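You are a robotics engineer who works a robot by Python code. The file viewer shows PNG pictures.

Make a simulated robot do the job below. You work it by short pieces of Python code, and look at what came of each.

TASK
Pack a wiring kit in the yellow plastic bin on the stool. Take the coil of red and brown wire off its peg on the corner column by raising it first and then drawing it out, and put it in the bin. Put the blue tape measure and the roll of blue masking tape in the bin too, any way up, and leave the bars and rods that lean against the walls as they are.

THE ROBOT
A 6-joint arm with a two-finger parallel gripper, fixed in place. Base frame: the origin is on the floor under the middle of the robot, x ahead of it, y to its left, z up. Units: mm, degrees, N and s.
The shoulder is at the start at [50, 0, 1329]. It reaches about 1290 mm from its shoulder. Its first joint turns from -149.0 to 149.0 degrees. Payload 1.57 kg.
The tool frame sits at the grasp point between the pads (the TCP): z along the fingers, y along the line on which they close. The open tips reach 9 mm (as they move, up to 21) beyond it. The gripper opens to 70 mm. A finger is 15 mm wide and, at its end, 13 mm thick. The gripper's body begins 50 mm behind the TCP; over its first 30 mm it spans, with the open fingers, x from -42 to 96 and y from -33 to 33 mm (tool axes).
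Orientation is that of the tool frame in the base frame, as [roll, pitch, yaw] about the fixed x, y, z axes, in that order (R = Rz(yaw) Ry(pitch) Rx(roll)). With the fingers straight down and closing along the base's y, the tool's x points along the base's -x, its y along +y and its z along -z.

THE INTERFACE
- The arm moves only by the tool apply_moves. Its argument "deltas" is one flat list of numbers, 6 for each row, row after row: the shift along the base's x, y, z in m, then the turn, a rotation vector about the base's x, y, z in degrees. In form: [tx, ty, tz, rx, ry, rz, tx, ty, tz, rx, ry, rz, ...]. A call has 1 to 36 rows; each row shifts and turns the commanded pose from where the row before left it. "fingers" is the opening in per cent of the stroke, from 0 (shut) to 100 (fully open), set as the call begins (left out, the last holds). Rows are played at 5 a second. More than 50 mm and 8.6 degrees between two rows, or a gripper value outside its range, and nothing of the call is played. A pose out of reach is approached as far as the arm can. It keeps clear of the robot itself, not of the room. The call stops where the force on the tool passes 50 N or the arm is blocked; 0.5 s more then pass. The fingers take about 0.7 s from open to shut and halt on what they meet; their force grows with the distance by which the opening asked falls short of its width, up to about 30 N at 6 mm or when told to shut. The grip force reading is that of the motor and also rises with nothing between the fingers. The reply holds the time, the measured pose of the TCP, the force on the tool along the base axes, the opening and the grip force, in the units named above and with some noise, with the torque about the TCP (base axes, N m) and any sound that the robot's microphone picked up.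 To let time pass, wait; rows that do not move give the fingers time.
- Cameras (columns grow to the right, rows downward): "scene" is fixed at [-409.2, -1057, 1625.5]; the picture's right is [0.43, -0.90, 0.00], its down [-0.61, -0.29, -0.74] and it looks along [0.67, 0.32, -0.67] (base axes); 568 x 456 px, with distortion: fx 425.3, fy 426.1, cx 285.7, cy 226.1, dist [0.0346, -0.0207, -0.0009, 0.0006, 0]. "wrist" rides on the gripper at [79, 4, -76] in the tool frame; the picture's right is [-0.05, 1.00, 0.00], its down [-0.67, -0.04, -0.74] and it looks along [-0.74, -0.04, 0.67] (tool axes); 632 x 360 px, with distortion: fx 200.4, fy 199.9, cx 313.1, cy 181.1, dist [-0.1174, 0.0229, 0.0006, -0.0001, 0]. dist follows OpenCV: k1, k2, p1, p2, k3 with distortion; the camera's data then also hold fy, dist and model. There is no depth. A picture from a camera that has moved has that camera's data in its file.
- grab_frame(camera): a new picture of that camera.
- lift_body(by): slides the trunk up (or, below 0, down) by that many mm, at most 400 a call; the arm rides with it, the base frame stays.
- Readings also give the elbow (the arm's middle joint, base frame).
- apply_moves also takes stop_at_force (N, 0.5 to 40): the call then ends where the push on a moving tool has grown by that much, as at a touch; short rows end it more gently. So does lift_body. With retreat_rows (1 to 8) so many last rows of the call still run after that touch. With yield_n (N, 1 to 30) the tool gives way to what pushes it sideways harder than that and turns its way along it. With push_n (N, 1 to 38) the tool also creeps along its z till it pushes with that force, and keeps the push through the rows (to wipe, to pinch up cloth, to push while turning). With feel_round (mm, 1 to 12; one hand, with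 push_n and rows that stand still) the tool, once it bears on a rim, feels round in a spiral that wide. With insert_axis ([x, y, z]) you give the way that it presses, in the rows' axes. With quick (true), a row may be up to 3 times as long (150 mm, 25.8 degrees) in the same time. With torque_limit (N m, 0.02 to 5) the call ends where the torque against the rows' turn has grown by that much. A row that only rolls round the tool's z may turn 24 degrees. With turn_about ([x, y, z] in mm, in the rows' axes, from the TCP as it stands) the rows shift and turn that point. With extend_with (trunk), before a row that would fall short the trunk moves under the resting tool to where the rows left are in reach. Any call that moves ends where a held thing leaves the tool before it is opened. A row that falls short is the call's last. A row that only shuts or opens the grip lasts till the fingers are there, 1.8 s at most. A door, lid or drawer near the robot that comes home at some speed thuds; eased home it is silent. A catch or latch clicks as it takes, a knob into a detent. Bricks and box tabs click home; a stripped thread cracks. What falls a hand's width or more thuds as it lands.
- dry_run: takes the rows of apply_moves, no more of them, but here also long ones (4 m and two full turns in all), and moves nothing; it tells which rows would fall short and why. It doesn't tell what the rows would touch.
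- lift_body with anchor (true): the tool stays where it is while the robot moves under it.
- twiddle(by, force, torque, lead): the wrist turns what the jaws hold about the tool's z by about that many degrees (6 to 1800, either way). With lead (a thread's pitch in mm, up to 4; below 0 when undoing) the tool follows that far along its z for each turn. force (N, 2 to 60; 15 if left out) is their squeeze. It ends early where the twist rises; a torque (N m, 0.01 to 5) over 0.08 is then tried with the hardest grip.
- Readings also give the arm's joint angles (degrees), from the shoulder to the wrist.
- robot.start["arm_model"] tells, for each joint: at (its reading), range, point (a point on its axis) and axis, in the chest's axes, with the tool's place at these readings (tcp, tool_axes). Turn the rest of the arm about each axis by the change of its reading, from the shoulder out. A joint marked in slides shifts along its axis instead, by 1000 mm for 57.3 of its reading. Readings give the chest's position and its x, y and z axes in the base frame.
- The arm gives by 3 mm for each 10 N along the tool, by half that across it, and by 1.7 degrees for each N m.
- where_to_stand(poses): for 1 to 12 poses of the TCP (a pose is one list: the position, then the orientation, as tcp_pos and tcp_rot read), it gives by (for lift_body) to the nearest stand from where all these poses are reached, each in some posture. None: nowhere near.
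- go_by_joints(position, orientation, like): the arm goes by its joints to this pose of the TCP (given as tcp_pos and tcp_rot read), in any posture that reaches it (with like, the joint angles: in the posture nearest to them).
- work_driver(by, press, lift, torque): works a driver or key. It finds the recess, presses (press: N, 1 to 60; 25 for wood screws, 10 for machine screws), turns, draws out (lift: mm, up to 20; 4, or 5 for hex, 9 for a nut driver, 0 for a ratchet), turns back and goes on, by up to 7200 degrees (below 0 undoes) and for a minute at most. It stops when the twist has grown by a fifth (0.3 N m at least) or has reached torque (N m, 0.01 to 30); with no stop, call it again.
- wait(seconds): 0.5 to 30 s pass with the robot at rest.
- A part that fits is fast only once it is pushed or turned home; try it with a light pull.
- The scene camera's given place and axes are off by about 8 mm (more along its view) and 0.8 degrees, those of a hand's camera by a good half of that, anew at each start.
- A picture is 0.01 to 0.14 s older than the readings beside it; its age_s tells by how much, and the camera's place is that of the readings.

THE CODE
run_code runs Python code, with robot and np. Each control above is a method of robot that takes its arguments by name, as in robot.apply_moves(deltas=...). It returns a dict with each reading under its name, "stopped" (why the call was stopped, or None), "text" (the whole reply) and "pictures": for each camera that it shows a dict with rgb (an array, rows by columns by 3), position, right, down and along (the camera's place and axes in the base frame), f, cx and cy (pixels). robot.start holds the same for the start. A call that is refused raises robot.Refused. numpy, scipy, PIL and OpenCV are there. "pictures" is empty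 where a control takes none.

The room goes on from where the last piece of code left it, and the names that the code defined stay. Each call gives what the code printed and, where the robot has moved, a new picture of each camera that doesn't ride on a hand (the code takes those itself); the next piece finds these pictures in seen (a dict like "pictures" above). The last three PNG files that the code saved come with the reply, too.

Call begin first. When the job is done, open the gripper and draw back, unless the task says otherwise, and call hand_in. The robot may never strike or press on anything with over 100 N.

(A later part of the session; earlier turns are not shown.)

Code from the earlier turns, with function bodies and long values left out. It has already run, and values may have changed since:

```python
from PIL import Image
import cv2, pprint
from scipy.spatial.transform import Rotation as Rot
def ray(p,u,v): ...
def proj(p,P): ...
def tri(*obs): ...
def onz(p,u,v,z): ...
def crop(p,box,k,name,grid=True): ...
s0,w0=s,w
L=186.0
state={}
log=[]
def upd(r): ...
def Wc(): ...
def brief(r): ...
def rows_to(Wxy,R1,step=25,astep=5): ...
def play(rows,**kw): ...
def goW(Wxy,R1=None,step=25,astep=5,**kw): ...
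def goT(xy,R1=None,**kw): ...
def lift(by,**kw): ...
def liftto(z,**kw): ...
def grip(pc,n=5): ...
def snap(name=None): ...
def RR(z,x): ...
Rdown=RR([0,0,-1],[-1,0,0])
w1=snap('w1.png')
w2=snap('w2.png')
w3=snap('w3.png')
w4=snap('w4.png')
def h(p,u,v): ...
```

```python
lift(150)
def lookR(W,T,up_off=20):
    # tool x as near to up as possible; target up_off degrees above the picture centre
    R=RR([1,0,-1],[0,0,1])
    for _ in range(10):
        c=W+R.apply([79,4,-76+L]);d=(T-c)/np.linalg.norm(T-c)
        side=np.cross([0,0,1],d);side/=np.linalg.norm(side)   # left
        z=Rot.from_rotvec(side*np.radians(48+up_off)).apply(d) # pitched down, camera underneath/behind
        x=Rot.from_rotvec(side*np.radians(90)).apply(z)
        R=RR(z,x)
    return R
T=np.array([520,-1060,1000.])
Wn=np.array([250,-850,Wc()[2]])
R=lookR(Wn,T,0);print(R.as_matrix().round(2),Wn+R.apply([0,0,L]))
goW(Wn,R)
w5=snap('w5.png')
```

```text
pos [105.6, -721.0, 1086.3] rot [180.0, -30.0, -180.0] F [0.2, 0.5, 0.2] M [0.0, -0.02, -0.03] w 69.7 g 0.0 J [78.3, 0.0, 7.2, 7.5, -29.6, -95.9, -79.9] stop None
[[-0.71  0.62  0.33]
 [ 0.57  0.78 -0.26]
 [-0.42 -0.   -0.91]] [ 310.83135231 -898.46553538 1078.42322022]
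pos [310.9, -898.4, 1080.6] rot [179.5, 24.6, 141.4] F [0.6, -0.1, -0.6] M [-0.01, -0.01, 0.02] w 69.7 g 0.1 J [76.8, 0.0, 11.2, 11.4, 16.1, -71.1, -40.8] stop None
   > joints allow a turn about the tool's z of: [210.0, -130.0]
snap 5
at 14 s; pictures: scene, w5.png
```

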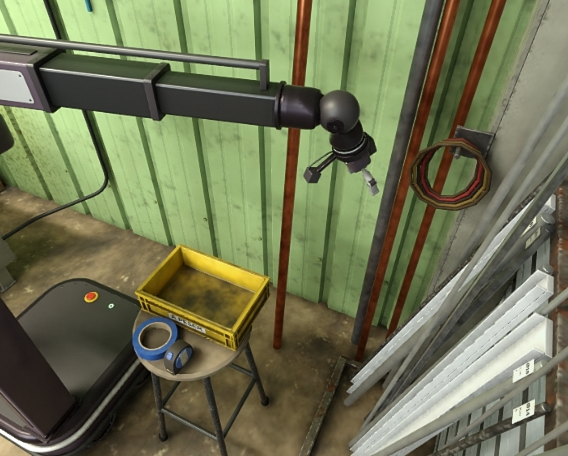

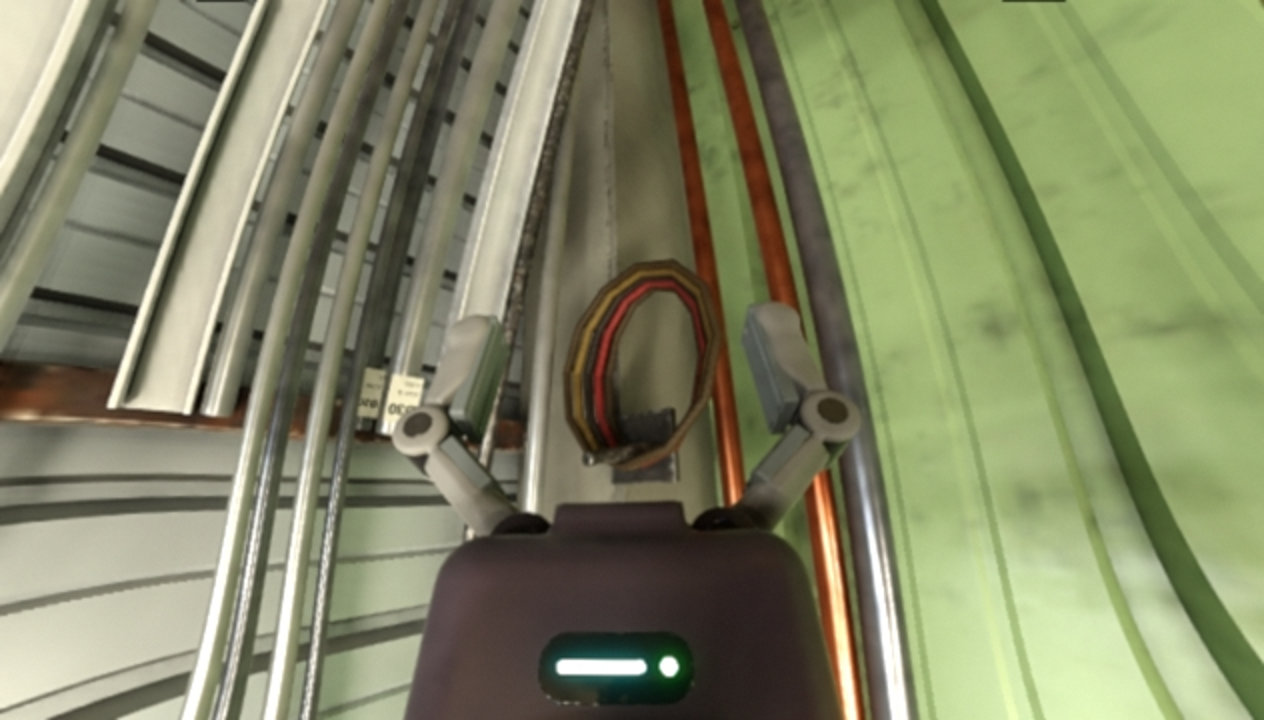

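```python
print('peg tip',tri((w0,151.5,262.5),h(w5,590,460)))
lift(-90)
Wn=np.array([370,-800,Wc()[2]])
R=lookR(Wn,T,0);print(R.as_matrix().round(2),Wn+R.apply([0,0,L]))
goW(Wn,R)
w6=snap('w6.png')
Wn=np.array([270,-970,Wc()[2]])
R=lookR(Wn,T,0);print(R.as_matrix().round(2),Wn+R.apply([0,0,L]))
goW(Wn,R)
w7=snap('w7.png')
```

```text
peg tip (array([  460.8, -1072.6,  1094.8]), [0.4, 0.4])
pos [309.8, -898.7, 989.2] rot [179.7, 24.6, 141.4] F [0.2, 0.3, 0.2] M [-0.02, -0.01, 0.02] w 69.7 g 0.0 J [76.8, 0.0, 11.2, 11.4, 16.1, -71.1, -40.9] stop None
[[-0.39  0.87  0.3 ]
 [ 0.69  0.49 -0.53]
 [-0.61 -0.   -0.79]] [ 425.3472744  -898.95887824 1010.87130473]
pos [425.9, -899.7, 1011.7] rot [179.9, 37.6, 118.9] F [-0.6, -0.8, -0.1] M [0.01, -0.01, -0.03] w 69.7 g 0.2 J [68.1, 0.0, 10.8, 11.1, 5.4, -52.7, -8.9] stop None
   > joints allow a turn about the tool's z of: [180.0, -160.0]
snap 6
[[-0.75  0.35  0.56]
 [ 0.28  0.94 -0.21]
 [-0.6  -0.   -0.8 ]] [  374.38958024 -1009.3652933   1010.23961245]
pos [375.4, -1009.3, 1010.9] rot [-179.8, 37.0, 159.5] F [0.0, 0.3, -0.1] M [-0.01, -0.03, 0.01] w 69.7 g 0.0 J [77.2, 0.0, 14.6, 14.8, 32.1, -70.6, -62.4] stop None
   > joints allow a turn about the tool's z of: [230.0, -110.0]
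snap 7
at 19 s; pictures: scene, w6.png, w7.png
```

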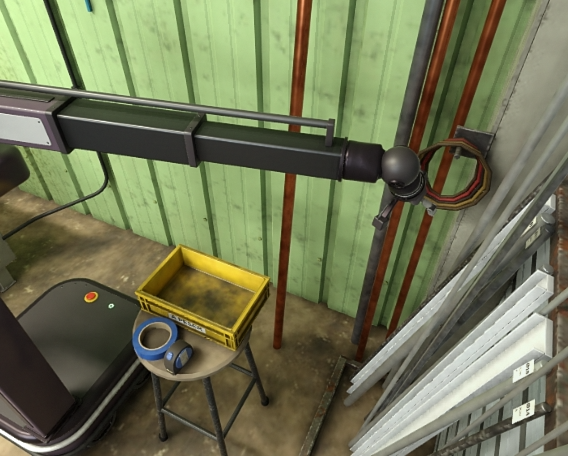

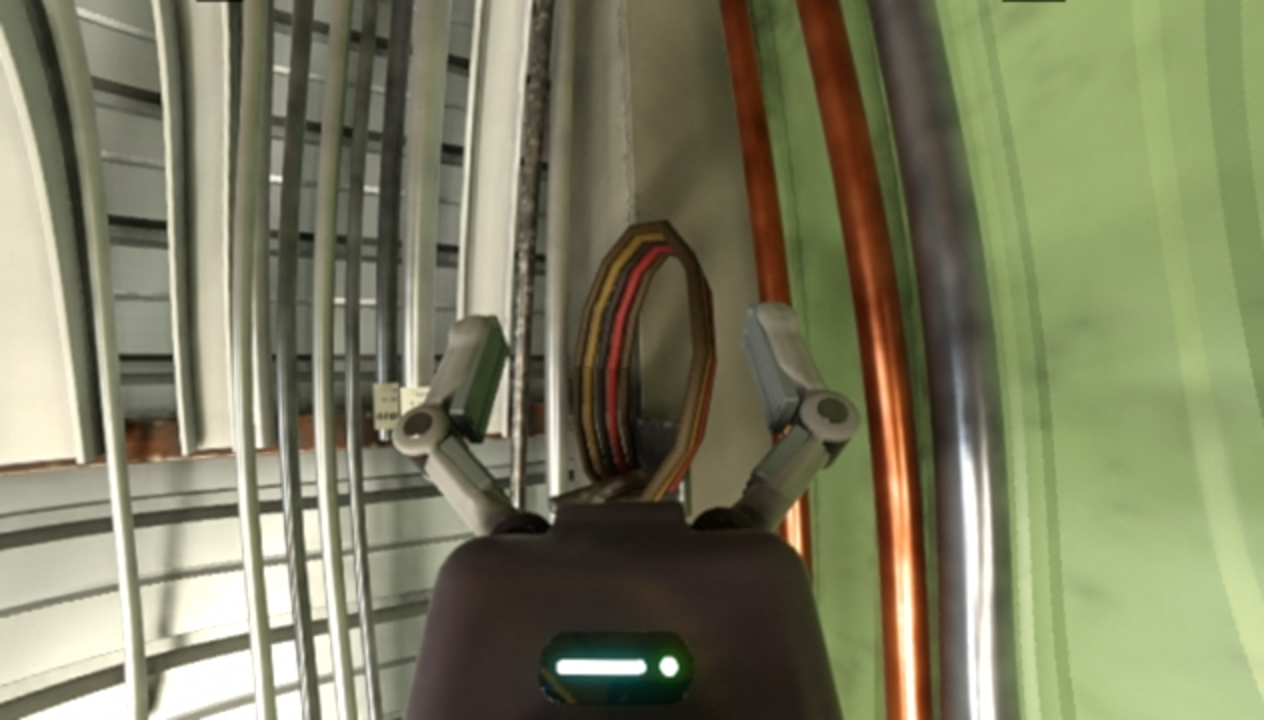

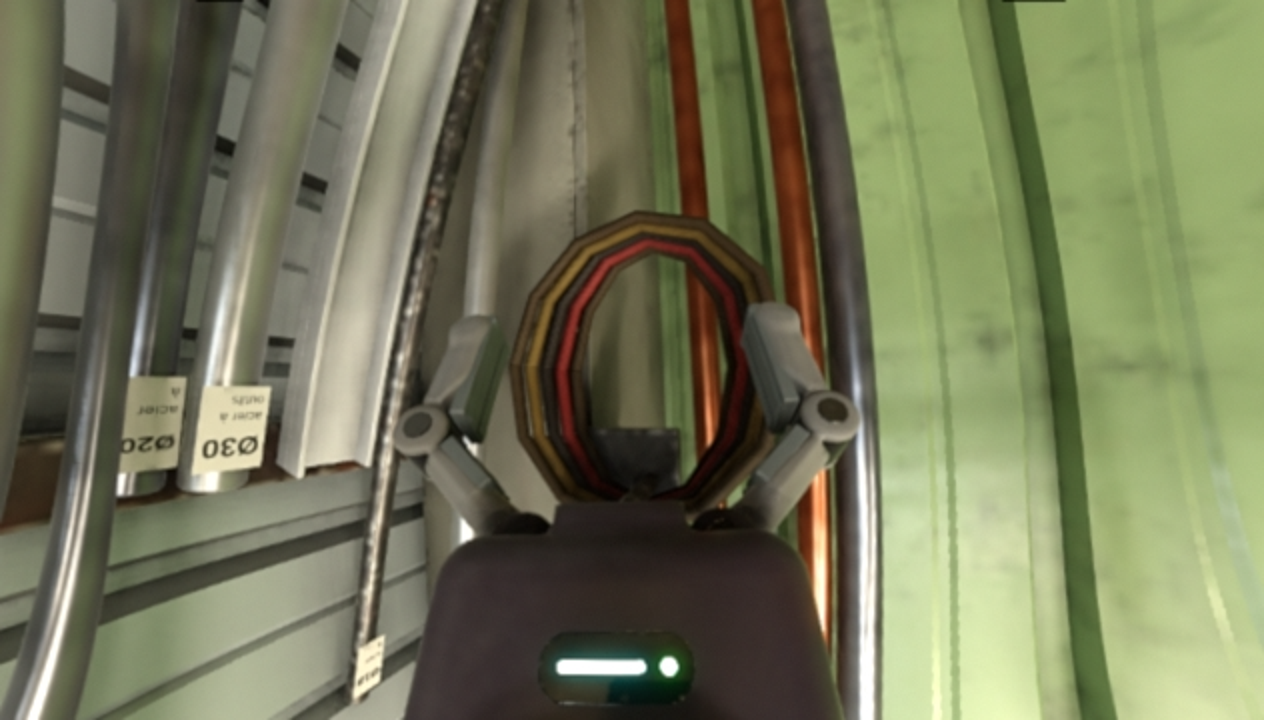

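```python
Wn=np.array([240,-940,Wc()[2]])
R=lookR(Wn,np.array([520,-1060,1110.]),0);print(R.as_matrix().round(2),Wn+R.apply([0,0,L]))
goW(Wn,R)
w8=snap()
crop(w8,(240,50,400,230),6,'a.png');crop(w5,(270,120,380,250),8,'b.png');crop(w6,(265,100,375,260),6,'c.png')
```

```text
[[-0.48  0.41  0.78]
 [ 0.21  0.91 -0.35]
 [-0.85  0.   -0.52]] [  385.15407984 -1004.47789973  1062.65225491]
pos [385.5, -1004.8, 1060.5] rot [179.9, 58.7, 155.9] F [0.3, -0.4, 0.0] M [-0.02, -0.02, 0.03] w 69.7 g 0.1 J [78.6, 0.0, 13.6, 13.8, 53.3, -60.3, -69.7] stop None
   > joints allow a turn about the tool's z of: [240.0, -100.0]
snap 8
at 20 s; pictures: scene, a.png, b.png, c.png
```

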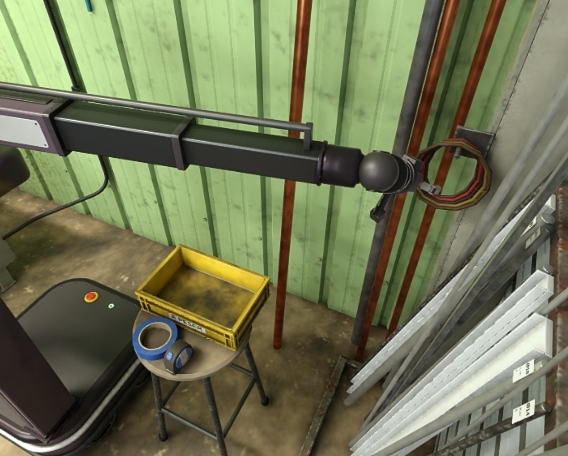

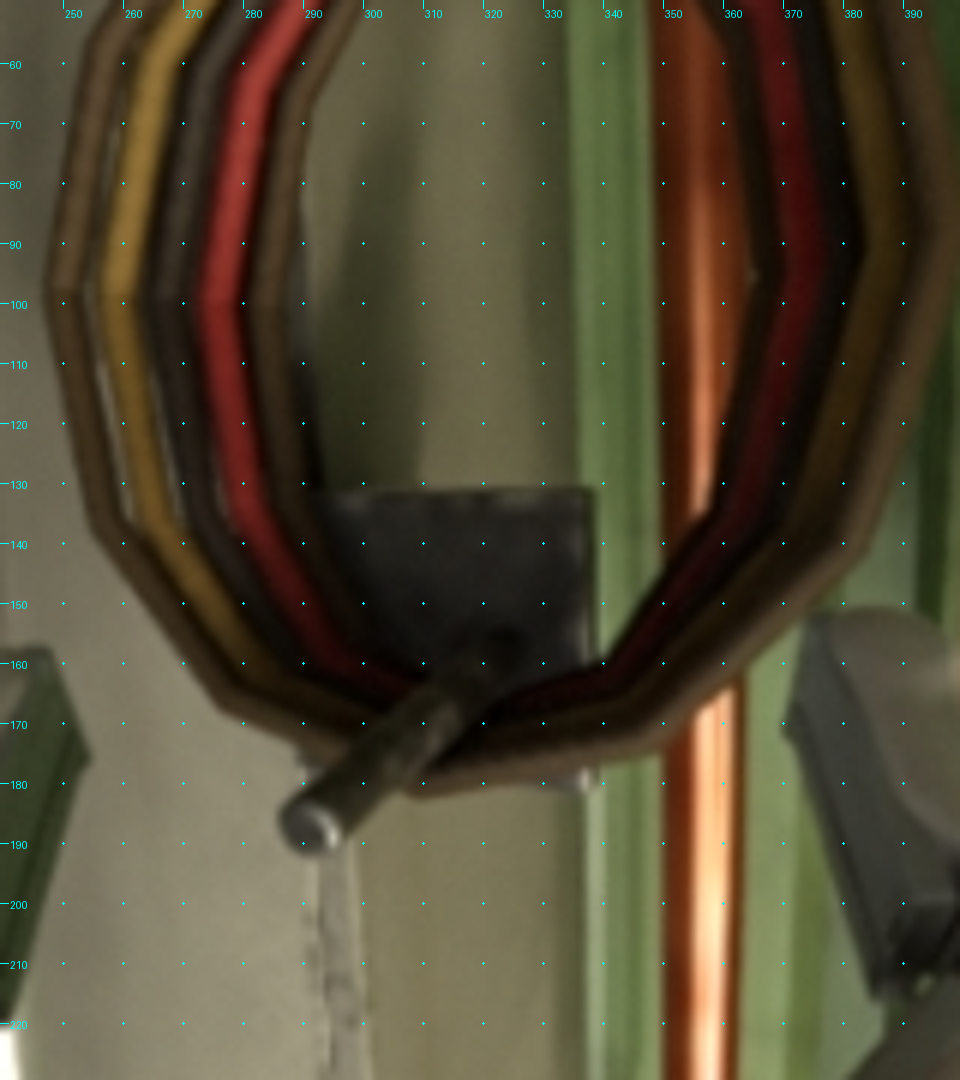

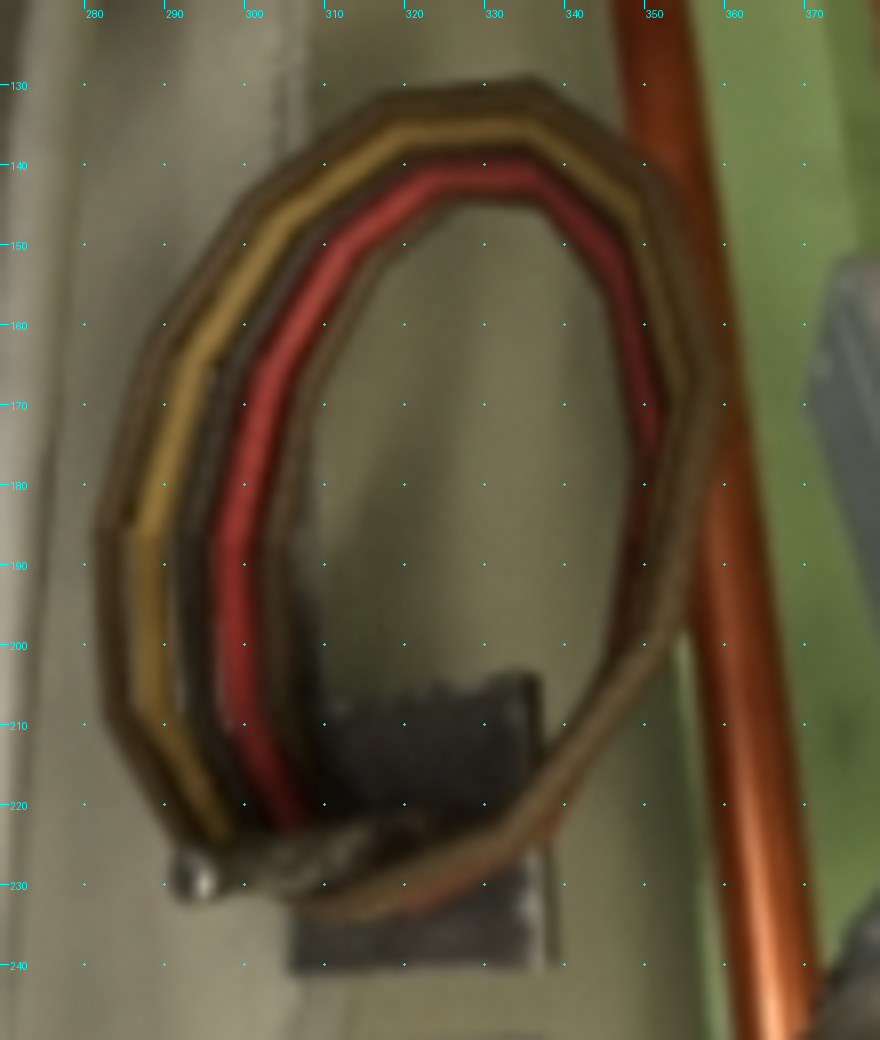

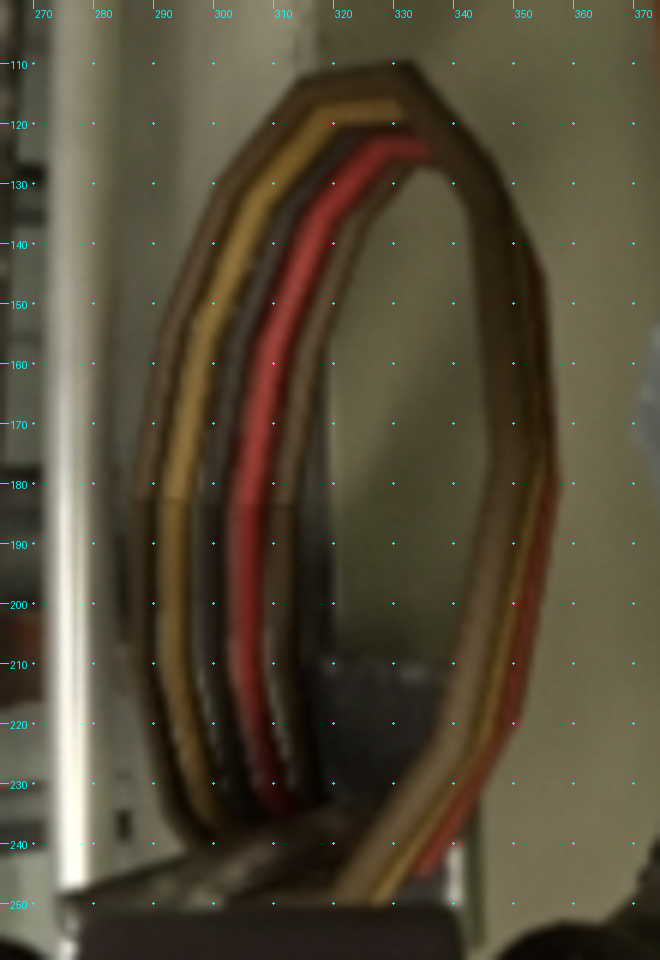

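```python
print('peg tip',tri((w0,151.5,262.5),(w5,294,229),(w8,291,187.5)))
print('peg base',tri((w5,322,225),(w8,322,158.5),(w6,325,238)))
print('plate TL',tri((w0,180,284),(w5,337,240.5),(w8,337,181)))
print('plate BL',tri((w0,189,257),(w5,335,204),(w8,337,131)))
print('plate TR',tri((w0,151,282.5),(w5,305.5,241),(w8,290,178)))
from scipy.optimize import least_squares
def ring(q,ks):
    C=q[:3];R=Rot.from_euler('zy',q[3:5],degrees=True);r=q[5];a=np.radians(q[6]+30*np.array(ks))
    return C+R.apply(np.c_[0*a,-r*np.cos(a),r*np.sin(a)])
front=[(w8,{0:(250,98.5),1:(257,136),2:(277,166),3:(309,179.5),4:(349,172),5:(381,140),6:(396,88)}),
 (w5,{0:(283.5,186),1:(284,208),3:(310,232),4:(332,224),5:(352,199),6:(356,167),8:(335,131.5),9:(317,133),10:(301,145),11:(289,164)}),
 (w6,{0:(288.5,182),6:(349,177),8:(331,112),9:(315,115),10:(302,131),11:(293,154)})]
red=[(w8,{0:(276,99.5),1:(280.5,133),2:(294,159),5:(361,137),6:(374,93),11:(280,65)}),
 (w5,{0:(298.5,187),1:(299.5,208),8:(336,141.5),9:(323,141.5),10:(311,151),11:(303,166.5),7:(346,152)}),
 (w6,{0:(305.5,183),11:(309,158),10:(317,136),9:(327,124),6:(355.5,181)})]
for nm,obs in (('front',front),('red',red)):
    f=lambda q:np.concatenate([(proj(p,ring(q,list(o)))-np.array(list(o.values()))).ravel() for p,o in obs])
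    so=least_squares(f,[490,-1070,1010,0,0,85,0]);print(nm,so.x.round(1),np.abs(so.fun).max(),so.fun.std())
    globals()['q_'+nm]=so.x
    print(ring(so.x,range(12)).round(0))
```

```text
peg tip (array([  452. , -1064.1,  1096.1]), [1.7, 2.1, 0.8])
peg base (array([  524. , -1062. ,  1083.4]), [3.8, 4.3, 2.3])
plate TL (array([  540.3, -1045.8,  1113.9]), [1.0, 0.6, 0.9])
plate BL (array([  541.3, -1046.6,  1047.3]), [3.6, 1.5, 2.6])
plate TR (array([  537.4, -1120.8,  1114.4]), [1.9, 2.4, 1.2])
front [  505.4 -1064.5  1000.1     3.3    -4.1    98.5    -2.8] 5.022481044430606 1.8194235972458712
[[  511. -1163.   996.]
 [  507. -1152.  1045.]
 [  503. -1118.  1083.]
 [  499. -1069.  1098.]
 [  497. -1020.  1087.]
 [  497.  -982.  1053.]
 [  499.  -966.  1004.]
 [  504.  -977.   955.]
 [  508. -1011.   917.]
 [  512. -1060.   902.]
 [  514. -1109.   913.]
 [  514. -1147.   947.]]
red [ 5.3590e+02 -1.0714e+03  1.0008e+03  1.2900e+01  2.0000e-01  8.7200e+01
 -4.5000e+00] 9.259878031199946 3.76528002642433
[[  555. -1156.   994.]
 [  554. -1148.  1038.]
 [  547. -1120.  1073.]
 [  538. -1078.  1088.]
 [  528. -1035.  1080.]
 [  520. -1001.  1050.]
 [  516.  -987.  1008.]
 [  518.  -995.   963.]
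 [  525. -1023.   929.]
 [  534. -1065.   914.]
 [  544. -1108.   922.]
 [  552. -1141.   951.]]
at 20 s; pictures: none, as the robot has not moved
```

```python
def overlay(p,polys,box,k,name=None):
    x0,y0,x1,y1=box
    im=np.array(Image.fromarray(p['rgb']).crop(box).resize(((x1-x0)*k,(y1-y0)*k),Image.BICUBIC))
    im=(255*(im/255.)**0.7).astype(np.uint8)
    for P,c in polys:
        uv=((proj(p,P)-[x0,y0]+.5)*k).astype(np.int32)
        cv2.polylines(im,[uv],True,c,1,cv2.LINE_AA)
        for u in uv: cv2.circle(im,tuple(map(int,u)),2,c,-1)
    if name: Image.fromarray(im).save(name)
    return im
pl=[(ring(q_front,range(12)),(0,255,0)),(ring(q_red,range(12)),(0,255,255))]
overlay(w7,pl,(240,90,400,260),6,'a.png');overlay(w8,pl,(230,0,410,200),5,'b.png')
Image.fromarray(np.hstack([overlay(w5,pl,(270,110,380,260),6),overlay(w6,pl,(270,105,380,255),6)])).save('c.png')
```

```text
at 20 s; pictures: a.png, b.png, c.png
```

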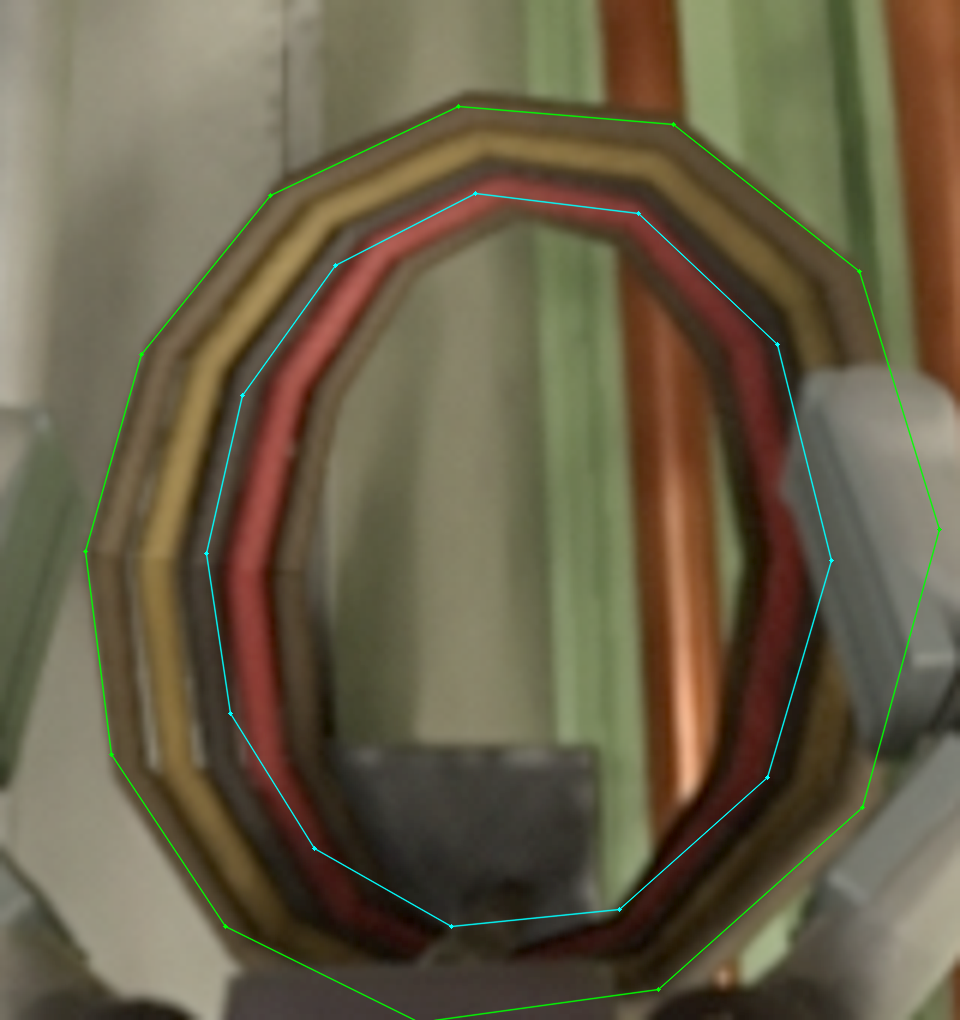

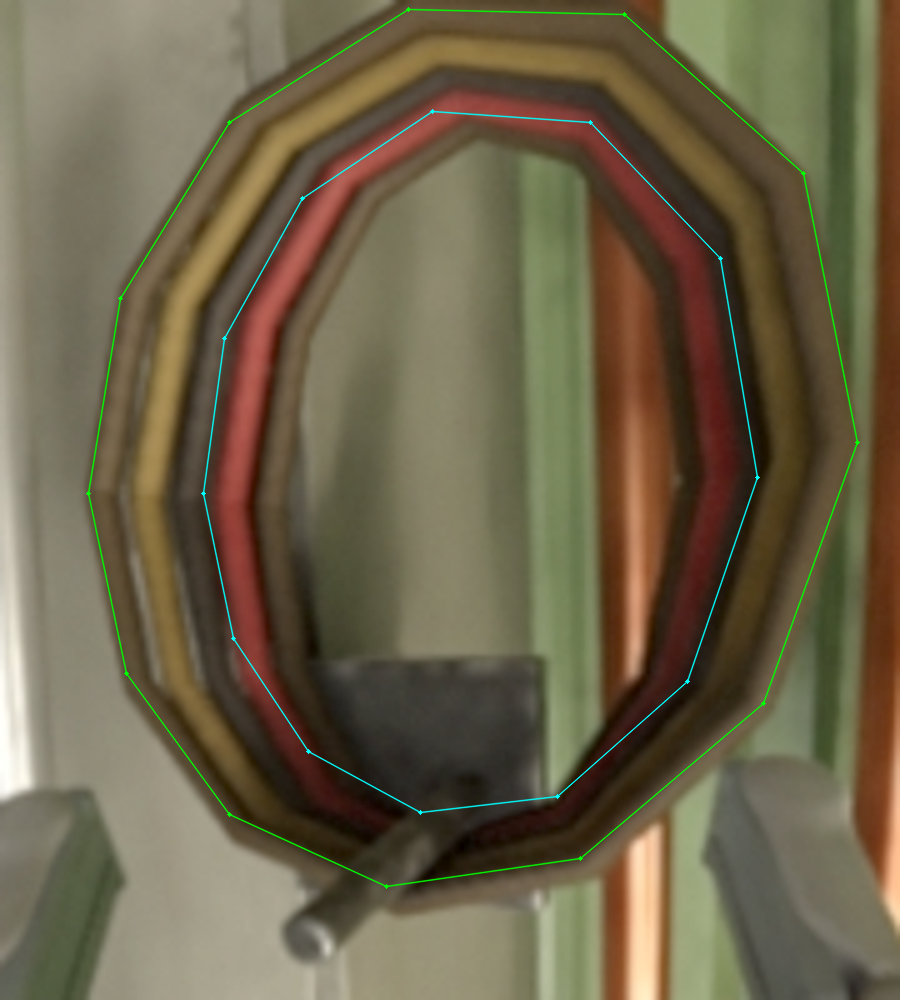

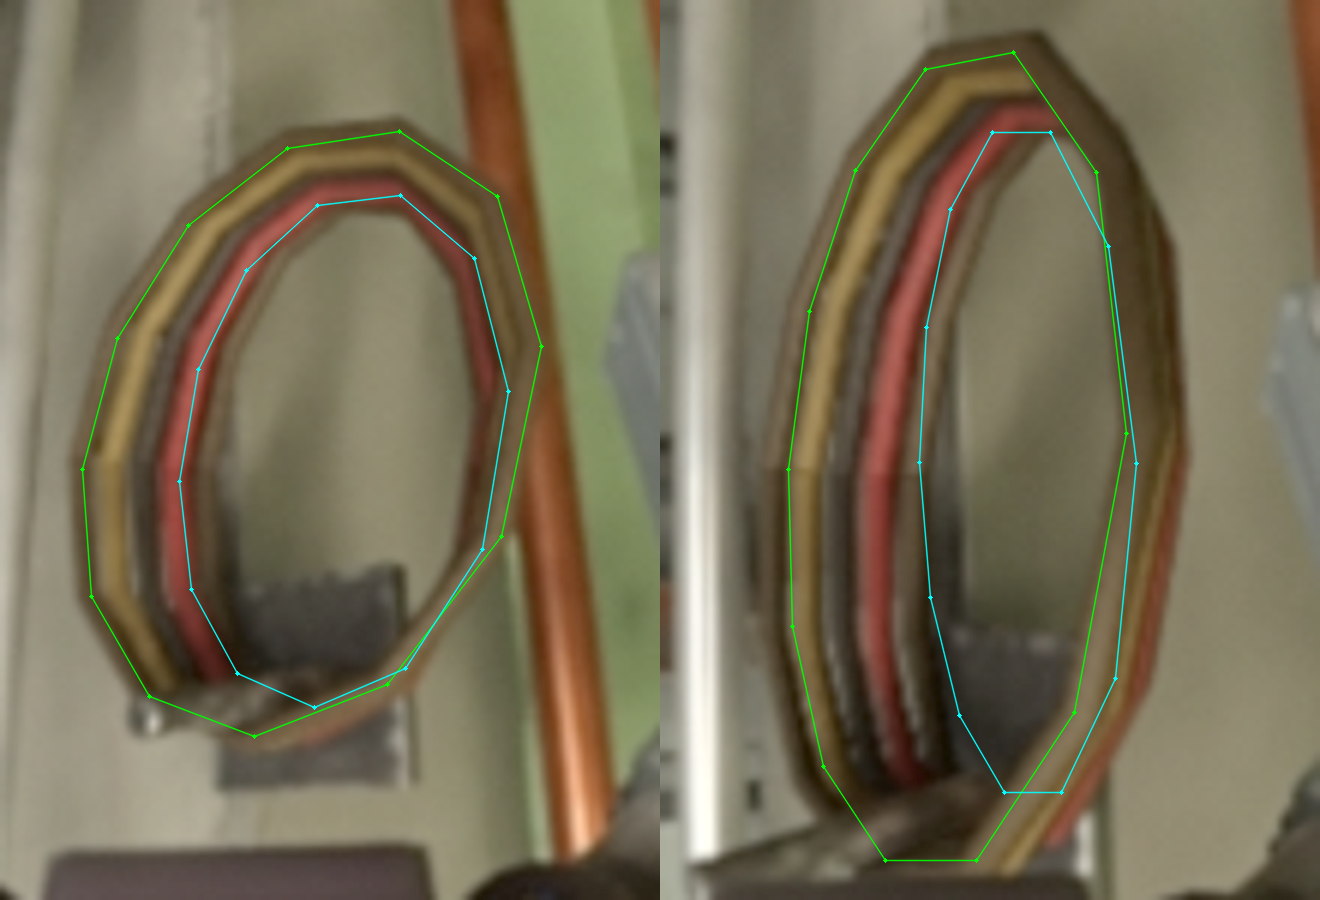

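```python
V={'front':{7:{0:(112,553),11:(155,350),10:(290,190),9:(470,108),8:(672,130),7:(838,275),1:(125,765),5:(850,790)},
 8:{0:(103,495),11:(138,295),10:(245,115),9:(415,10),8:(630,20),7:(790,180),6:(835,440),5:(760,700),4:(590,860),3:(395,895),2:(240,830),1:(135,685)},
 5:{0:(85,462),11:(120,320),10:(195,210),9:(290,138),8:(398,128),7:(485,200),6:(520,345),5:(497,535),4:(385,685),3:(250,735),1:(88,595)},
 6:{0:(778,467),11:(803,305),10:(855,160),9:(935,60),8:(1030,45),7:(1110,150),6:(1140,430),5:(1095,700)}},
 'yellow':{7:{0:(157,558),11:(205,368),10:(320,213),9:(485,145),8:(655,168),7:(795,300)},
 8:{0:(148,497),11:(178,303),10:(275,140),9:(430,50),8:(610,65),7:(745,210),6:(790,455)},
 5:{0:(113,462),11:(148,332),10:(212,225),9:(297,162),8:(395,160),7:(470,215),6:(510,350)},
 6:{0:(805,468),11:(828,305),10:(880,170),9:(955,85),6:(1165,435)}},
 'red':{7:{0:(250,570),11:(288,385),10:(375,255),9:(505,185),8:(635,208),7:(745,350),6:(790,560)},
 8:{0:(232,500),11:(255,325),10:(340,185),9:(460,103),8:(590,120),7:(690,260),6:(718,470)},
 5:{0:(175,467),11:(200,345),10:(252,250),9:(322,192),8:(400,192),7:(460,260),6:(490,385)},
 6:{0:(877,470),11:(897,318),10:(945,190),9:(1005,118),6:(1175,450)}},
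 'back':{7:{0:(288,572),11:(320,400),10:(400,265),9:(515,212),8:(625,235),7:(720,370),6:(755,565)},
 8:{0:(268,505),11:(290,330),10:(370,200),9:(475,130),8:(580,150),7:(665,280),6:(690,480)},
 6:{0:(912,473),11:(935,320),10:(985,190)},5:{0:(207,470),11:(230,350),10:(280,255),9:(335,212),8:(400,210)}}}
org={7:(240,90,6),8:(230,0,5),5:(270,110,6),6:(270-110,105,6)}
for nm in V:
    print(nm)
    for k in range(12):
        ob=[(log[i]['w'],org[i][0]+V[nm][i][k][0]/org[i][2]-.5,org[i][1]+V[nm][i][k][1]/org[i][2]-.5) for i in V[nm] if k in V[nm][i]]
        if len(ob)>1: print(' ',k,tri(*ob))
```

```text
front
  0 (array([  502.5, -1148.9,   997.4]), [1.3, 0.9, 1.4, 1.3])
  1 (array([  495.2, -1139. ,  1047.3]), [0.8, 0.4, 0.7])
  3 (array([  490.4, -1063.3,  1097.8]), [0.5, 0.5])
  4 (array([  492.6, -1016.9,  1087. ]), [1.0, 1.0])
  5 (array([ 501.9, -984.1, 1051.5]), [1.0, 1.6, 1.6, 0.8])
  6 (array([ 503.9, -971.8, 1002.5]), [1.3, 3.2, 2.1])
  7 (array([ 508.9, -981.1,  952. ]), [1.4, 1.9, 2.5, 3.2])
  8 (array([  512. , -1012. ,   915.5]), [1.3, 1.2, 2.2, 1.1])
  9 (array([  513.5, -1058.1,   900.5]), [1.5, 1.4, 2.3, 0.9])
  10 (array([  510.5, -1102. ,   913.1]), [1.1, 1.3, 2.0, 0.5])
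  11 (array([  506.7, -1136.4,   948. ]), [1.5, 2.1, 3.0, 0.9])
yellow
  0 (array([  507.3, -1138.9,   998.6]), [0.9, 1.0, 1.7, 1.5])
  6 (array([ 514.8, -980.4, 1001.6]), [2.4, 5.3, 3.4])
  7 (array([ 506.1, -988.4,  957.6]), [1.2, 1.1, 1.7])
  8 (array([  511.6, -1015.8,   924.5]), [0.5, 0.5, 0.1])
  9 (array([  517.8, -1057.1,   907.6]), [2.1, 1.1, 2.8, 1.7])
  10 (array([  516.2, -1097.8,   917.7]), [1.2, 1.4, 1.6, 1.4])
  11 (array([  511.7, -1127. ,   951.7]), [2.0, 0.9, 1.0, 2.3])
red
  0 (array([  523.8, -1123.7,  1000.5]), [1.7, 0.4, 2.1, 1.8])
  6 (array([ 530.2, -996.7, 1003.8]), [2.7, 0.6, 4.9, 3.0])
  7 (array([  519.8, -1001.1,   962.4]), [1.1, 0.2, 1.1])
  8 (array([  525.4, -1023.8,   927.6]), [0.3, 0.5, 0.2])
  9 (array([  531.8, -1057.1,   913.5]), [0.9, 1.3, 3.0, 1.4])
  10 (array([  532.3, -1091.1,   924.2]), [1.2, 2.0, 2.8, 2.0])
  11 (array([  527.5, -1114.4,   955.9]), [1.3, 1.1, 2.0, 1.3])
back
  0 (array([  532.7, -1117.7,  1001.5]), [1.0, 0.8, 1.3, 1.2])
  6 (array([  520.4, -1001.7,  1007.3]), [0.4, 0.4])
  7 (array([  509.1, -1004.7,   969.1]), [0.6, 0.6])
  8 (array([  529.8, -1027.4,   931.6]), [0.3, 0.5, 0.5])
  9 (array([  527.9, -1052.2,   923.1]), [0.6, 0.8, 0.3])
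  10 (array([  544.5, -1089.1,   923.6]), [1.3, 2.8, 2.0, 2.5])
  11 (array([  538.1, -1110.4,   956.7]), [2.0, 0.2, 1.2, 1.5])
at 20 s; pictures: none, as the robot has not moved
```

```python
def und(p,uv):
    K=np.array([[p['f'],0,p['cx']],[0,p['fy'],p['cy']],[0,0,1]])
    return cv2.undistortPointsIter(np.array(uv,float).reshape(-1,1,2),K,np.array(p['dist']),None,None,(3,100,1e-9))[:,0]
def camR(p): return np.array([p['right'],p['down'],p['along']]).T
mask=np.full((360,632),255,np.uint8)
cv2.fillPoly(mask,[np.array([[190,360],[205,262],[190,205],[218,150],[260,150],[262,245],[365,245],[365,145],[405,145],[436,200],[415,260],[430,360]])],0);mask[:4]=0
sift=cv2.SIFT_create(contrastThreshold=0.015)
def feats(p):
    g=cv2.cvtColor(p['rgb'],cv2.COLOR_RGB2GRAY);g=cv2.resize(g,None,fx=2,fy=2,interpolation=cv2.INTER_CUBIC)
    k,d=sift.detectAndCompute(g,cv2.resize(mask,None,fx=2,fy=2))
    return (np.array([x.pt for x in k])+.5)/2-.5,d
F=[feats(l['w']) for l in log]
pairs=[]
bf=cv2.BFMatcher()
for i in range(len(log)):
  for j in range(i+1,len(log)):
    m=[a for a,b in bf.knnMatch(F[i][1],F[j][1],k=2) if a.distance<0.75*b.distance]
    if not m: continue
    a=und(log[i]['w'],F[i][0][[x.queryIdx for x in m]]);b=und(log[j]['w'],F[j][0][[x.trainIdx for x in m]])
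    a=np.c_[a,np.ones(len(a))];b=np.c_[b,np.ones(len(b))]
    a/=np.linalg.norm(a,axis=1)[:,None];b/=np.linalg.norm(b,axis=1)[:,None]
    pairs.append((i,j,a,b))
def epi(x,pr):
    i,j,a,b=pr
    dR=Rot.from_rotvec(np.radians(x[3:6])).as_matrix()
    Ri=camR(log[i]['w']);Rj=camR(log[j]['w'])
    t=(log[j]['w']['position']+Rj@x[:3])-(log[i]['w']['position']+Ri@x[:3]);t/=np.linalg.norm(t)
    A=a@(Ri@dR).T;B=b@(Rj@dR).T
    n1=np.cross(t,A);n2=np.cross(t,B)
    return 200*(n1*B).sum(1)/np.sqrt((n1**2).sum(1)+(n2**2).sum(1))
P2=[]
for pr in pairs:
    e=epi(np.zeros(6),pr);ok=np.abs(e)<4
    if ok.sum()>=8: P2.append((pr[0],pr[1],pr[2][ok],pr[3][ok]));print(pr[:2],len(e),ok.sum(),np.median(np.abs(e[ok])).round(2))
f=lambda x:np.concatenate([epi(x,pr) for pr in P2]+[x[:3]/3*1.0,x[3:]/0.5*1.0])
so=least_squares(f,np.zeros(6),loss='soft_l1',f_scale=0.5);print(so.x.round(2),np.median(np.abs(so.fun)),np.median(np.abs(f(np.zeros(6)))))
print(np.sqrt(np.diag(np.linalg.inv(so.jac.T@so.jac)))*0.5)
```

```text
(0, 1) 192 141 0.5
(0, 2) 110 72 0.51
(0, 3) 136 75 0.38
(0, 4) 151 99 0.8
(0, 5) 93 35 0.75
(0, 7) 83 15 0.85
(0, 8) 60 10 0.49
(1, 2) 405 367 0.71
(1, 3) 224 147 0.46
(1, 4) 267 183 0.48
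(1, 5) 68 22 0.43
(1, 7) 67 8 1.35
(2, 3) 295 243 0.12
(2, 4) 323 265 0.49
(2, 5) 62 12 0.92
(3, 4) 259 197 0.38
(3, 5) 54 12 1.15
(4, 5) 63 11 1.4
(5, 6) 68 10 0.46
(5, 7) 56 17 0.92
(5, 8) 65 10 0.91
(7, 8) 162 130 0.18
[ 0.71 -0.6  -1.05 -0.95  0.58  0.43] 0.2803128764667592 0.47317138225349803
[1.02143684 0.54506642 0.31310802 0.05381228 0.04023826 0.02487745]
at 20 s; pictures: none, as the robot has not moved
```

```python
XC=so.x.copy()
def fix(p):
    q=dict(p);R=camR(p);q['position']=p['position']+R@XC[:3];R2=R@Rot.from_rotvec(np.radians(XC[3:])).as_matrix()
    q['right'],q['down'],q['along']=R2.T;return q
Wf=[fix(l['w']) for l in log]
W_=Wf
print('rim near -y',tri(h(W_[1],561,254),h(W_[2],515,297),h(W_[3],432,199),h(W_[4],653,224)))
print('rim near +y',tri(h(W_[1],778,246),h(W_[2],867,284),h(W_[3],800,178),h(W_[4],997,220)))
print('rim far -y',tri(h(W_[0],644,147),h(W_[1],573,385),h(W_[2],546,484),h(W_[4],661,444)))
print('rim far +y',tri(h(W_[0],881,142),h(W_[4],958,424)))
print('button',tri(h(W_[1],639,170),h(W_[2],643,156),h(W_[3],560,52),h(W_[4],789,89)))
print('roll',tri(h(W_[1],700,201),h(W_[2],740,209),h(W_[3],668,117),h(W_[4],863,154)))
print('peg tip',tri((W_[0],151.5,262.5),(W_[5],294,229),(W_[8],291,187.5)))
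print('plate TL',tri((W_[0],180,284),(W_[5],337,240.5),(W_[8],337,181)))
print('plate BL',tri((W_[0],189,257),(W_[5],335,204),(W_[8],337,131)))
print('plate TR',tri((W_[0],151,282.5),(W_[5],305.5,241),(W_[8],290,178)))
for nm in V:
    print(nm)
    for k in range(12):
        ob=[(Wf[i],org[i][0]+V[nm][i][k][0]/org[i][2]-.5,org[i][1]+V[nm][i][k][1]/org[i][2]-.5) for i in V[nm] if k in V[nm][i]]
        if len(ob)>1: print(' ',k,tri(*ob))
def intool(i,u,v,xt):
    o,d=ray(Wf[i],u,v);R=log[i]['R'].inv();o=R.apply(o-log[i]['p']);d=R.apply(d);return (o+d*(xt-o[0])/d[0]).round(1)
for nm,u,v,xt in [('tipL near',247,157,7.5),('tipL far',254.5,176,-7.5),('tipR near',375,151.5,7.5),('tipR far',370.5,172,-7.5),('padbase L',231,206,7.5),('padbase R',398,200,7.5),('knL',208,212,7.5),('knR',416,204,7.5),('knR out',429.5,209,7.5)]:
    print(nm,intool(0,u,v,xt))
crop(w4,(315,100,505,230),6,'a.png');crop(w3,(205,80,410,215),6,'b.png')
```

```text
rim near -y (array([  73.3, -699.2,  704.7]), [1.8, 1.1, 1.0, 0.8])
rim near +y (array([  73.5, -399.2,  707.8]), [0.9, 1.2, 0.7, 0.5])
rim far -y (array([ 272. , -699.1,  711.4]), [0.5, 1.5, 1.3, 0.8])
rim far +y (array([ 268.5, -401. ,  713.3]), [1.4, 1.4])
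button (array([ -31.1, -585.9,  690.1]), [0.2, 0.2, 0.5, 0.6])
roll (array([  13.6, -499. ,  652.9]), [0.8, 1.4, 0.4, 0.5])
peg tip (array([  454.2, -1062. ,  1099.6]), [0.9, 1.1, 0.2])
plate TL (array([  541.6, -1042.5,  1119.1]), [0.6, 0.9, 1.2])
plate BL (array([  545.4, -1044.1,  1052. ]), [2.7, 0.5, 3.1])
plate TR (array([  538.2, -1116.9,  1119.2]), [0.7, 0.8, 0.9])
front
  0 (array([  507.3, -1148.1,  1001.7]), [1.3, 0.3, 1.5, 0.4])
  1 (array([  504.2, -1142.6,  1051.7]), [0.7, 0.4, 1.0])
  3 (array([  495.5, -1062.9,  1103. ]), [0.9, 0.9])
  4 (array([  496.8, -1015.2,  1091.8]), [1.6, 1.6])
  5 (array([ 503.9, -981.3, 1055.6]), [0.9, 1.4, 2.0, 0.8])
  6 (array([ 506.2, -969. , 1006.4]), [1.7, 2.6, 1.4])
  7 (array([ 511.4, -978.2,  955.9]), [0.9, 1.3, 3.1, 3.2])
  8 (array([  515.2, -1009.1,   919.8]), [0.3, 1.1, 1.4, 0.6])
  9 (array([  517.3, -1055.3,   905. ]), [0.7, 0.6, 0.2, 0.2])
  10 (array([  514.9, -1099.6,   917.5]), [0.2, 0.3, 0.6, 0.5])
  11 (array([  511.5, -1134.8,   952.2]), [1.2, 1.1, 1.3, 0.9])
yellow
  0 (array([  512. , -1137.8,  1003. ]), [0.8, 0.6, 1.6, 0.6])
  6 (array([ 517.3, -977.6, 1005.6]), [1.5, 3.9, 2.7])
  7 (array([ 511.7, -986. ,  960.5]), [0.6, 0.7, 0.1])
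  8 (array([  518.1, -1013.9,   927. ]), [0.4, 1.6, 1.9])
  9 (array([  521.6, -1054.3,   912.1]), [1.4, 0.5, 1.7, 1.0])
  10 (array([  520.5, -1095.4,   922.1]), [0.5, 0.1, 0.7, 0.6])
  11 (array([  516.4, -1125.2,   956. ]), [0.9, 0.4, 0.9, 1.4])
red
  0 (array([  528.3, -1122.2,  1005.2]), [1.0, 0.9, 1.9, 0.9])
  6 (array([ 532.8, -993.7, 1008.1]), [2.5, 0.7, 3.5, 2.3])
  7 (array([ 525.7, -998.8,  965.6]), [0.7, 1.3, 0.6])
  8 (array([  532.3, -1022. ,   930.4]), [0.8, 0.9, 1.7])
  9 (array([  535.5, -1054.2,   918.2]), [1.1, 0.6, 2.3, 0.9])
  10 (array([  536.6, -1088.5,   928.9]), [0.2, 1.2, 2.1, 1.2])
  11 (array([  532. , -1112.3,   960.4]), [1.2, 0.2, 1.6, 0.4])
back
  0 (array([  537.1, -1116.1,  1006.2]), [0.5, 0.4, 0.6, 1.1])
  6 (array([ 515.4, -997.5, 1011.4]), [0.8, 0.8])
  7 (array([  504.6, -1000.4,   973.9]), [0.8, 0.8])
  8 (array([  537. , -1025.7,   934.4]), [0.5, 0.9, 1.4])
  9 (array([  536. , -1051.3,   925.5]), [1.0, 1.4, 2.2])
  10 (array([  548.7, -1086.4,   928.5]), [0.5, 1.7, 1.3, 1.1])
  11 (array([  542.6, -1108.2,   961.4]), [1.0, 1.1, 0.4, 0.7])
tipL near [  7.5 -35.4   6.6]
tipL far [ -7.5 -35.    5.7]
tipR near [ 7.5 36.   6.1]
tipR far [-7.5 35.6  4.8]
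padbase L [  7.5 -36.1 -26.5]
padbase R [  7.5  39.2 -26.8]
knL [  7.5 -46.4 -29.4]
knR [  7.5  46.7 -29.4]
knR out [  7.5  51.8 -32.4]
at 20 s; pictures: a.png, b.png
```

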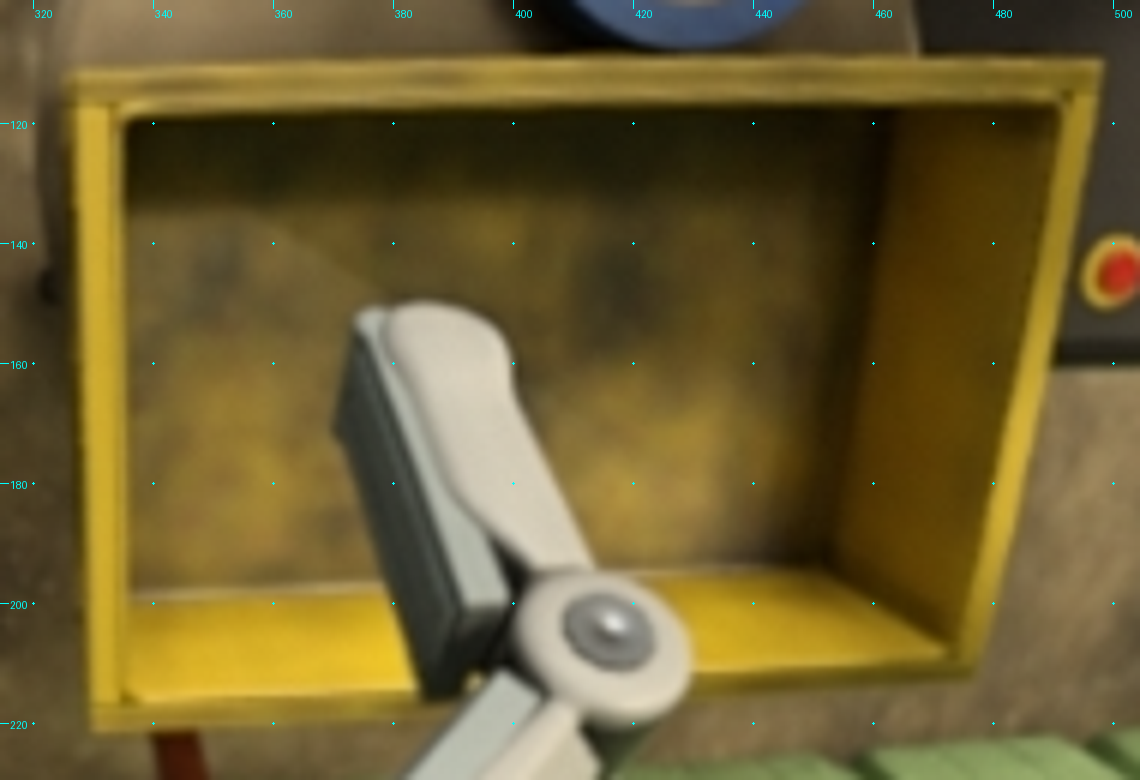

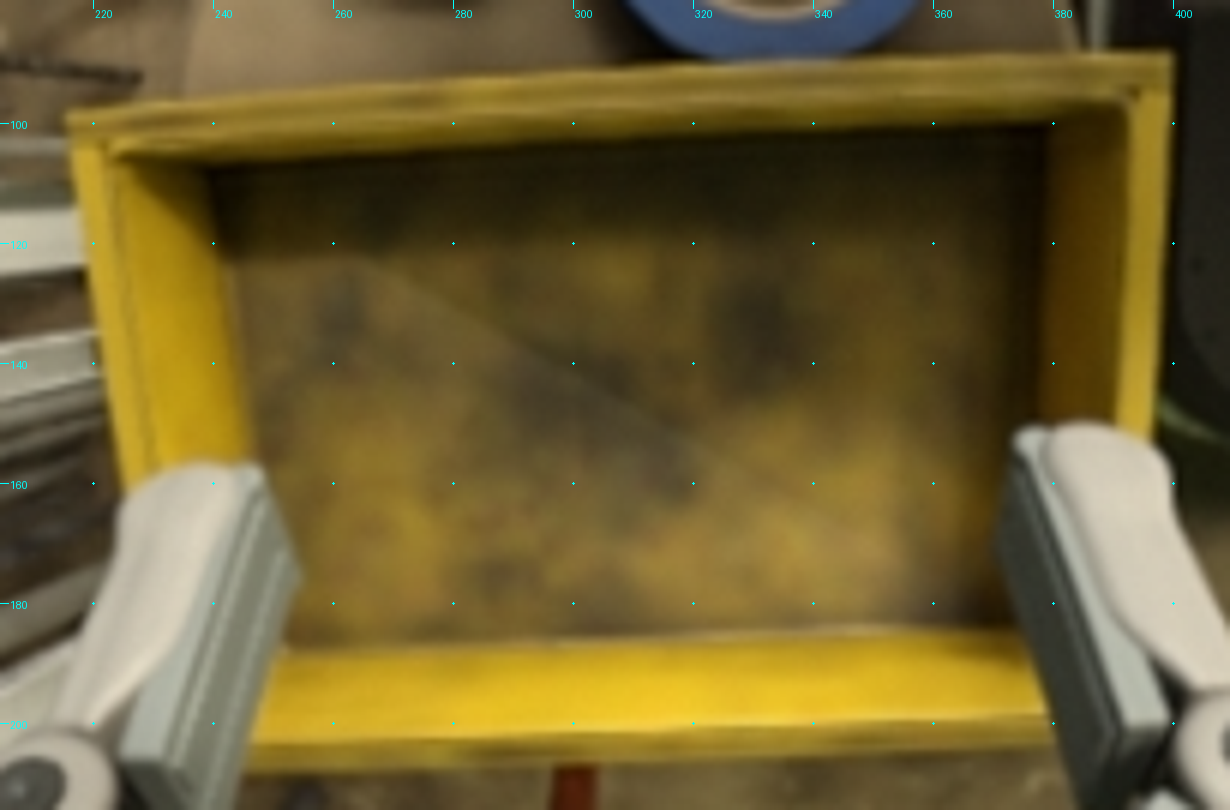

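```python
def c4(X,Y): return (315+X/6-.5,100+Y/6-.5)
def c3(X,Y): return (205+X/6-.5,80+Y/6-.5)
for X,Y in [(72,72),(1103,58),(975,680),(92,733),(120,110),(1065,98),(948,655),(130,700)]: print('w4',onz(Wf[4],*c4(X,Y),707))
for X,Y in [(66,113),(1174,50),(110,147),(1132,93),(600,730),(600,768)]: print('w3',onz(Wf[3],*c3(X,Y),707))
print('floor corner near -y',tri((Wf[3],*c3(212,172)),(Wf[2],277,153)))
for z in (632,640):
  print([onz(Wf[3],*c3(X,Y),z) for X,Y in [(212,172),(1043,125),(600,642)]],[onz(Wf[4],*c4(X,Y),z) for X,Y in [(832,567),(140,597)]])
# gripper body silhouettes
for nm,u,v in [('palm L',278,252),('palm R',340,250),('body front',310,266),('body cornerL',238,268),('body cornerR',385,266)]:
    o,d=ray(Wf[0],u,v);R=log[0]['R'].inv();o=R.apply(o-log[0]['p']);d=R.apply(d)
    print(nm,[(o+d*(z-o[2])/d[2]).round(0) for z in (-50,-55,-60)])
```

```text
w4 [  72.6 -699.6  707. ]
w4 [  72.2 -399.   707. ]
w4 [ 273.3 -397.6  707. ]
w4 [ 274. -699.  707.]
w4 [  83.1 -687.   707. ]
w4 [  83.6 -409.4  707. ]
w4 [ 263.  -410.5  707. ]
w4 [ 262.5 -686.7  707. ]
w3 [  72.8 -699.   707. ]
w3 [  72.5 -398.8  707. ]
w3 [  82.9 -687.8  707. ]
w3 [  83.5 -409.9  707. ]
w3 [ 263.3 -563.8  707. ]
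w3 [ 276.4 -564.6  707. ]
floor corner near -y (array([  91.1, -670.5,  680. ]), [0.9, 0.9])
[array([  88.6, -687.2,  632. ]), array([  87.9, -411.6,  632. ]), array([ 262.3, -567.7,  632. ])] [array([ 262.4, -403.1,  632. ]), array([ 260.8, -675.8,  632. ])]
[array([  89. , -684.3,  640. ]), array([  88.3, -414. ,  640. ]), array([ 259.3, -567.1,  640. ])] [array([ 258.8, -409.2,  640. ]), array([ 257.2, -676.6,  640. ])]
palm L [array([ 12., -11., -50.]), array([ 24.,  -8., -55.]), array([ 37.,  -5., -60.])]
palm R [array([ 12.,  11., -50.]), array([ 25.,  10., -55.]), array([ 37.,   9., -60.])]
body front [array([ -5.,  -1., -50.]), array([ 11.,   0., -55.]), array([ 27.,   1., -60.])]
body cornerL [array([ -7., -33., -50.]), array([  9., -26., -55.]), array([ 26., -19., -60.])]
body cornerR [array([-10.,  32., -50.]), array([  7.,  27., -55.]), array([ 24.,  22., -60.])]
at 20 s; pictures: none, as the robot has not moved
```

```python
def unit(v): v=np.array(v,float);return v/np.linalg.norm(v)
Cf=np.array([506.5,-1058.5,1004.])
n_=unit([0.994,0,0.109]);u_=unit([-0.109,-0.035,0.994]);u_=unit(u_-n_*(u_@n_));s_=np.cross(u_,n_)
def graspR(al,be):
    e=0.5*s_+0.866*u_;t=0.866*s_-0.5*u_
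    al,be=np.radians([al,be])
    z=n_*np.cos(al)-e*np.sin(al)
    return RR(z*np.cos(be)-t*np.sin(be),t*np.cos(be)+z*np.sin(be))
Rg=graspR(22,10);print(Rg.as_matrix().round(2))
G=np.array([507,-1020,1088.])
Wg=G-L*Rg.as_matrix()[:,2];print(Wg)
ah=unit([*Rg.as_matrix()[:2,2],0])
Wp=Wg-110*ah;print(Wp,Wc())
rows=rows_to(Wp,Rg)
print(robot.dry_run(deltas=[float(x) for r in rows for x in r])['text'])
play(rows)
w9=snap('w9.png')
```

```text
[[ 0.22  0.28  0.93]
 [ 0.84  0.44 -0.33]
 [-0.5   0.85 -0.14]]
[ 333.22351291 -959.27193019 1114.64271141]
[ 229.38164723 -922.98326897 1114.64271141] [ 240.29152869 -940.20074163 1157.13040763]
every row is in reach
pos [401.6, -982.7, 1133.1] rot [99.7, 29.8, 75.7] F [-0.3, -0.2, -1.1] M [-0.02, -0.02, 0.0] w 69.7 g 0.0 J [79.0, 0.0, 13.0, 13.3, 80.1, -60.2, -25.2] stop None
   > joints allow a turn about the tool's z of: [190.0, -140.0]
snap 9
at 23 s; pictures: scene, w9.png
```

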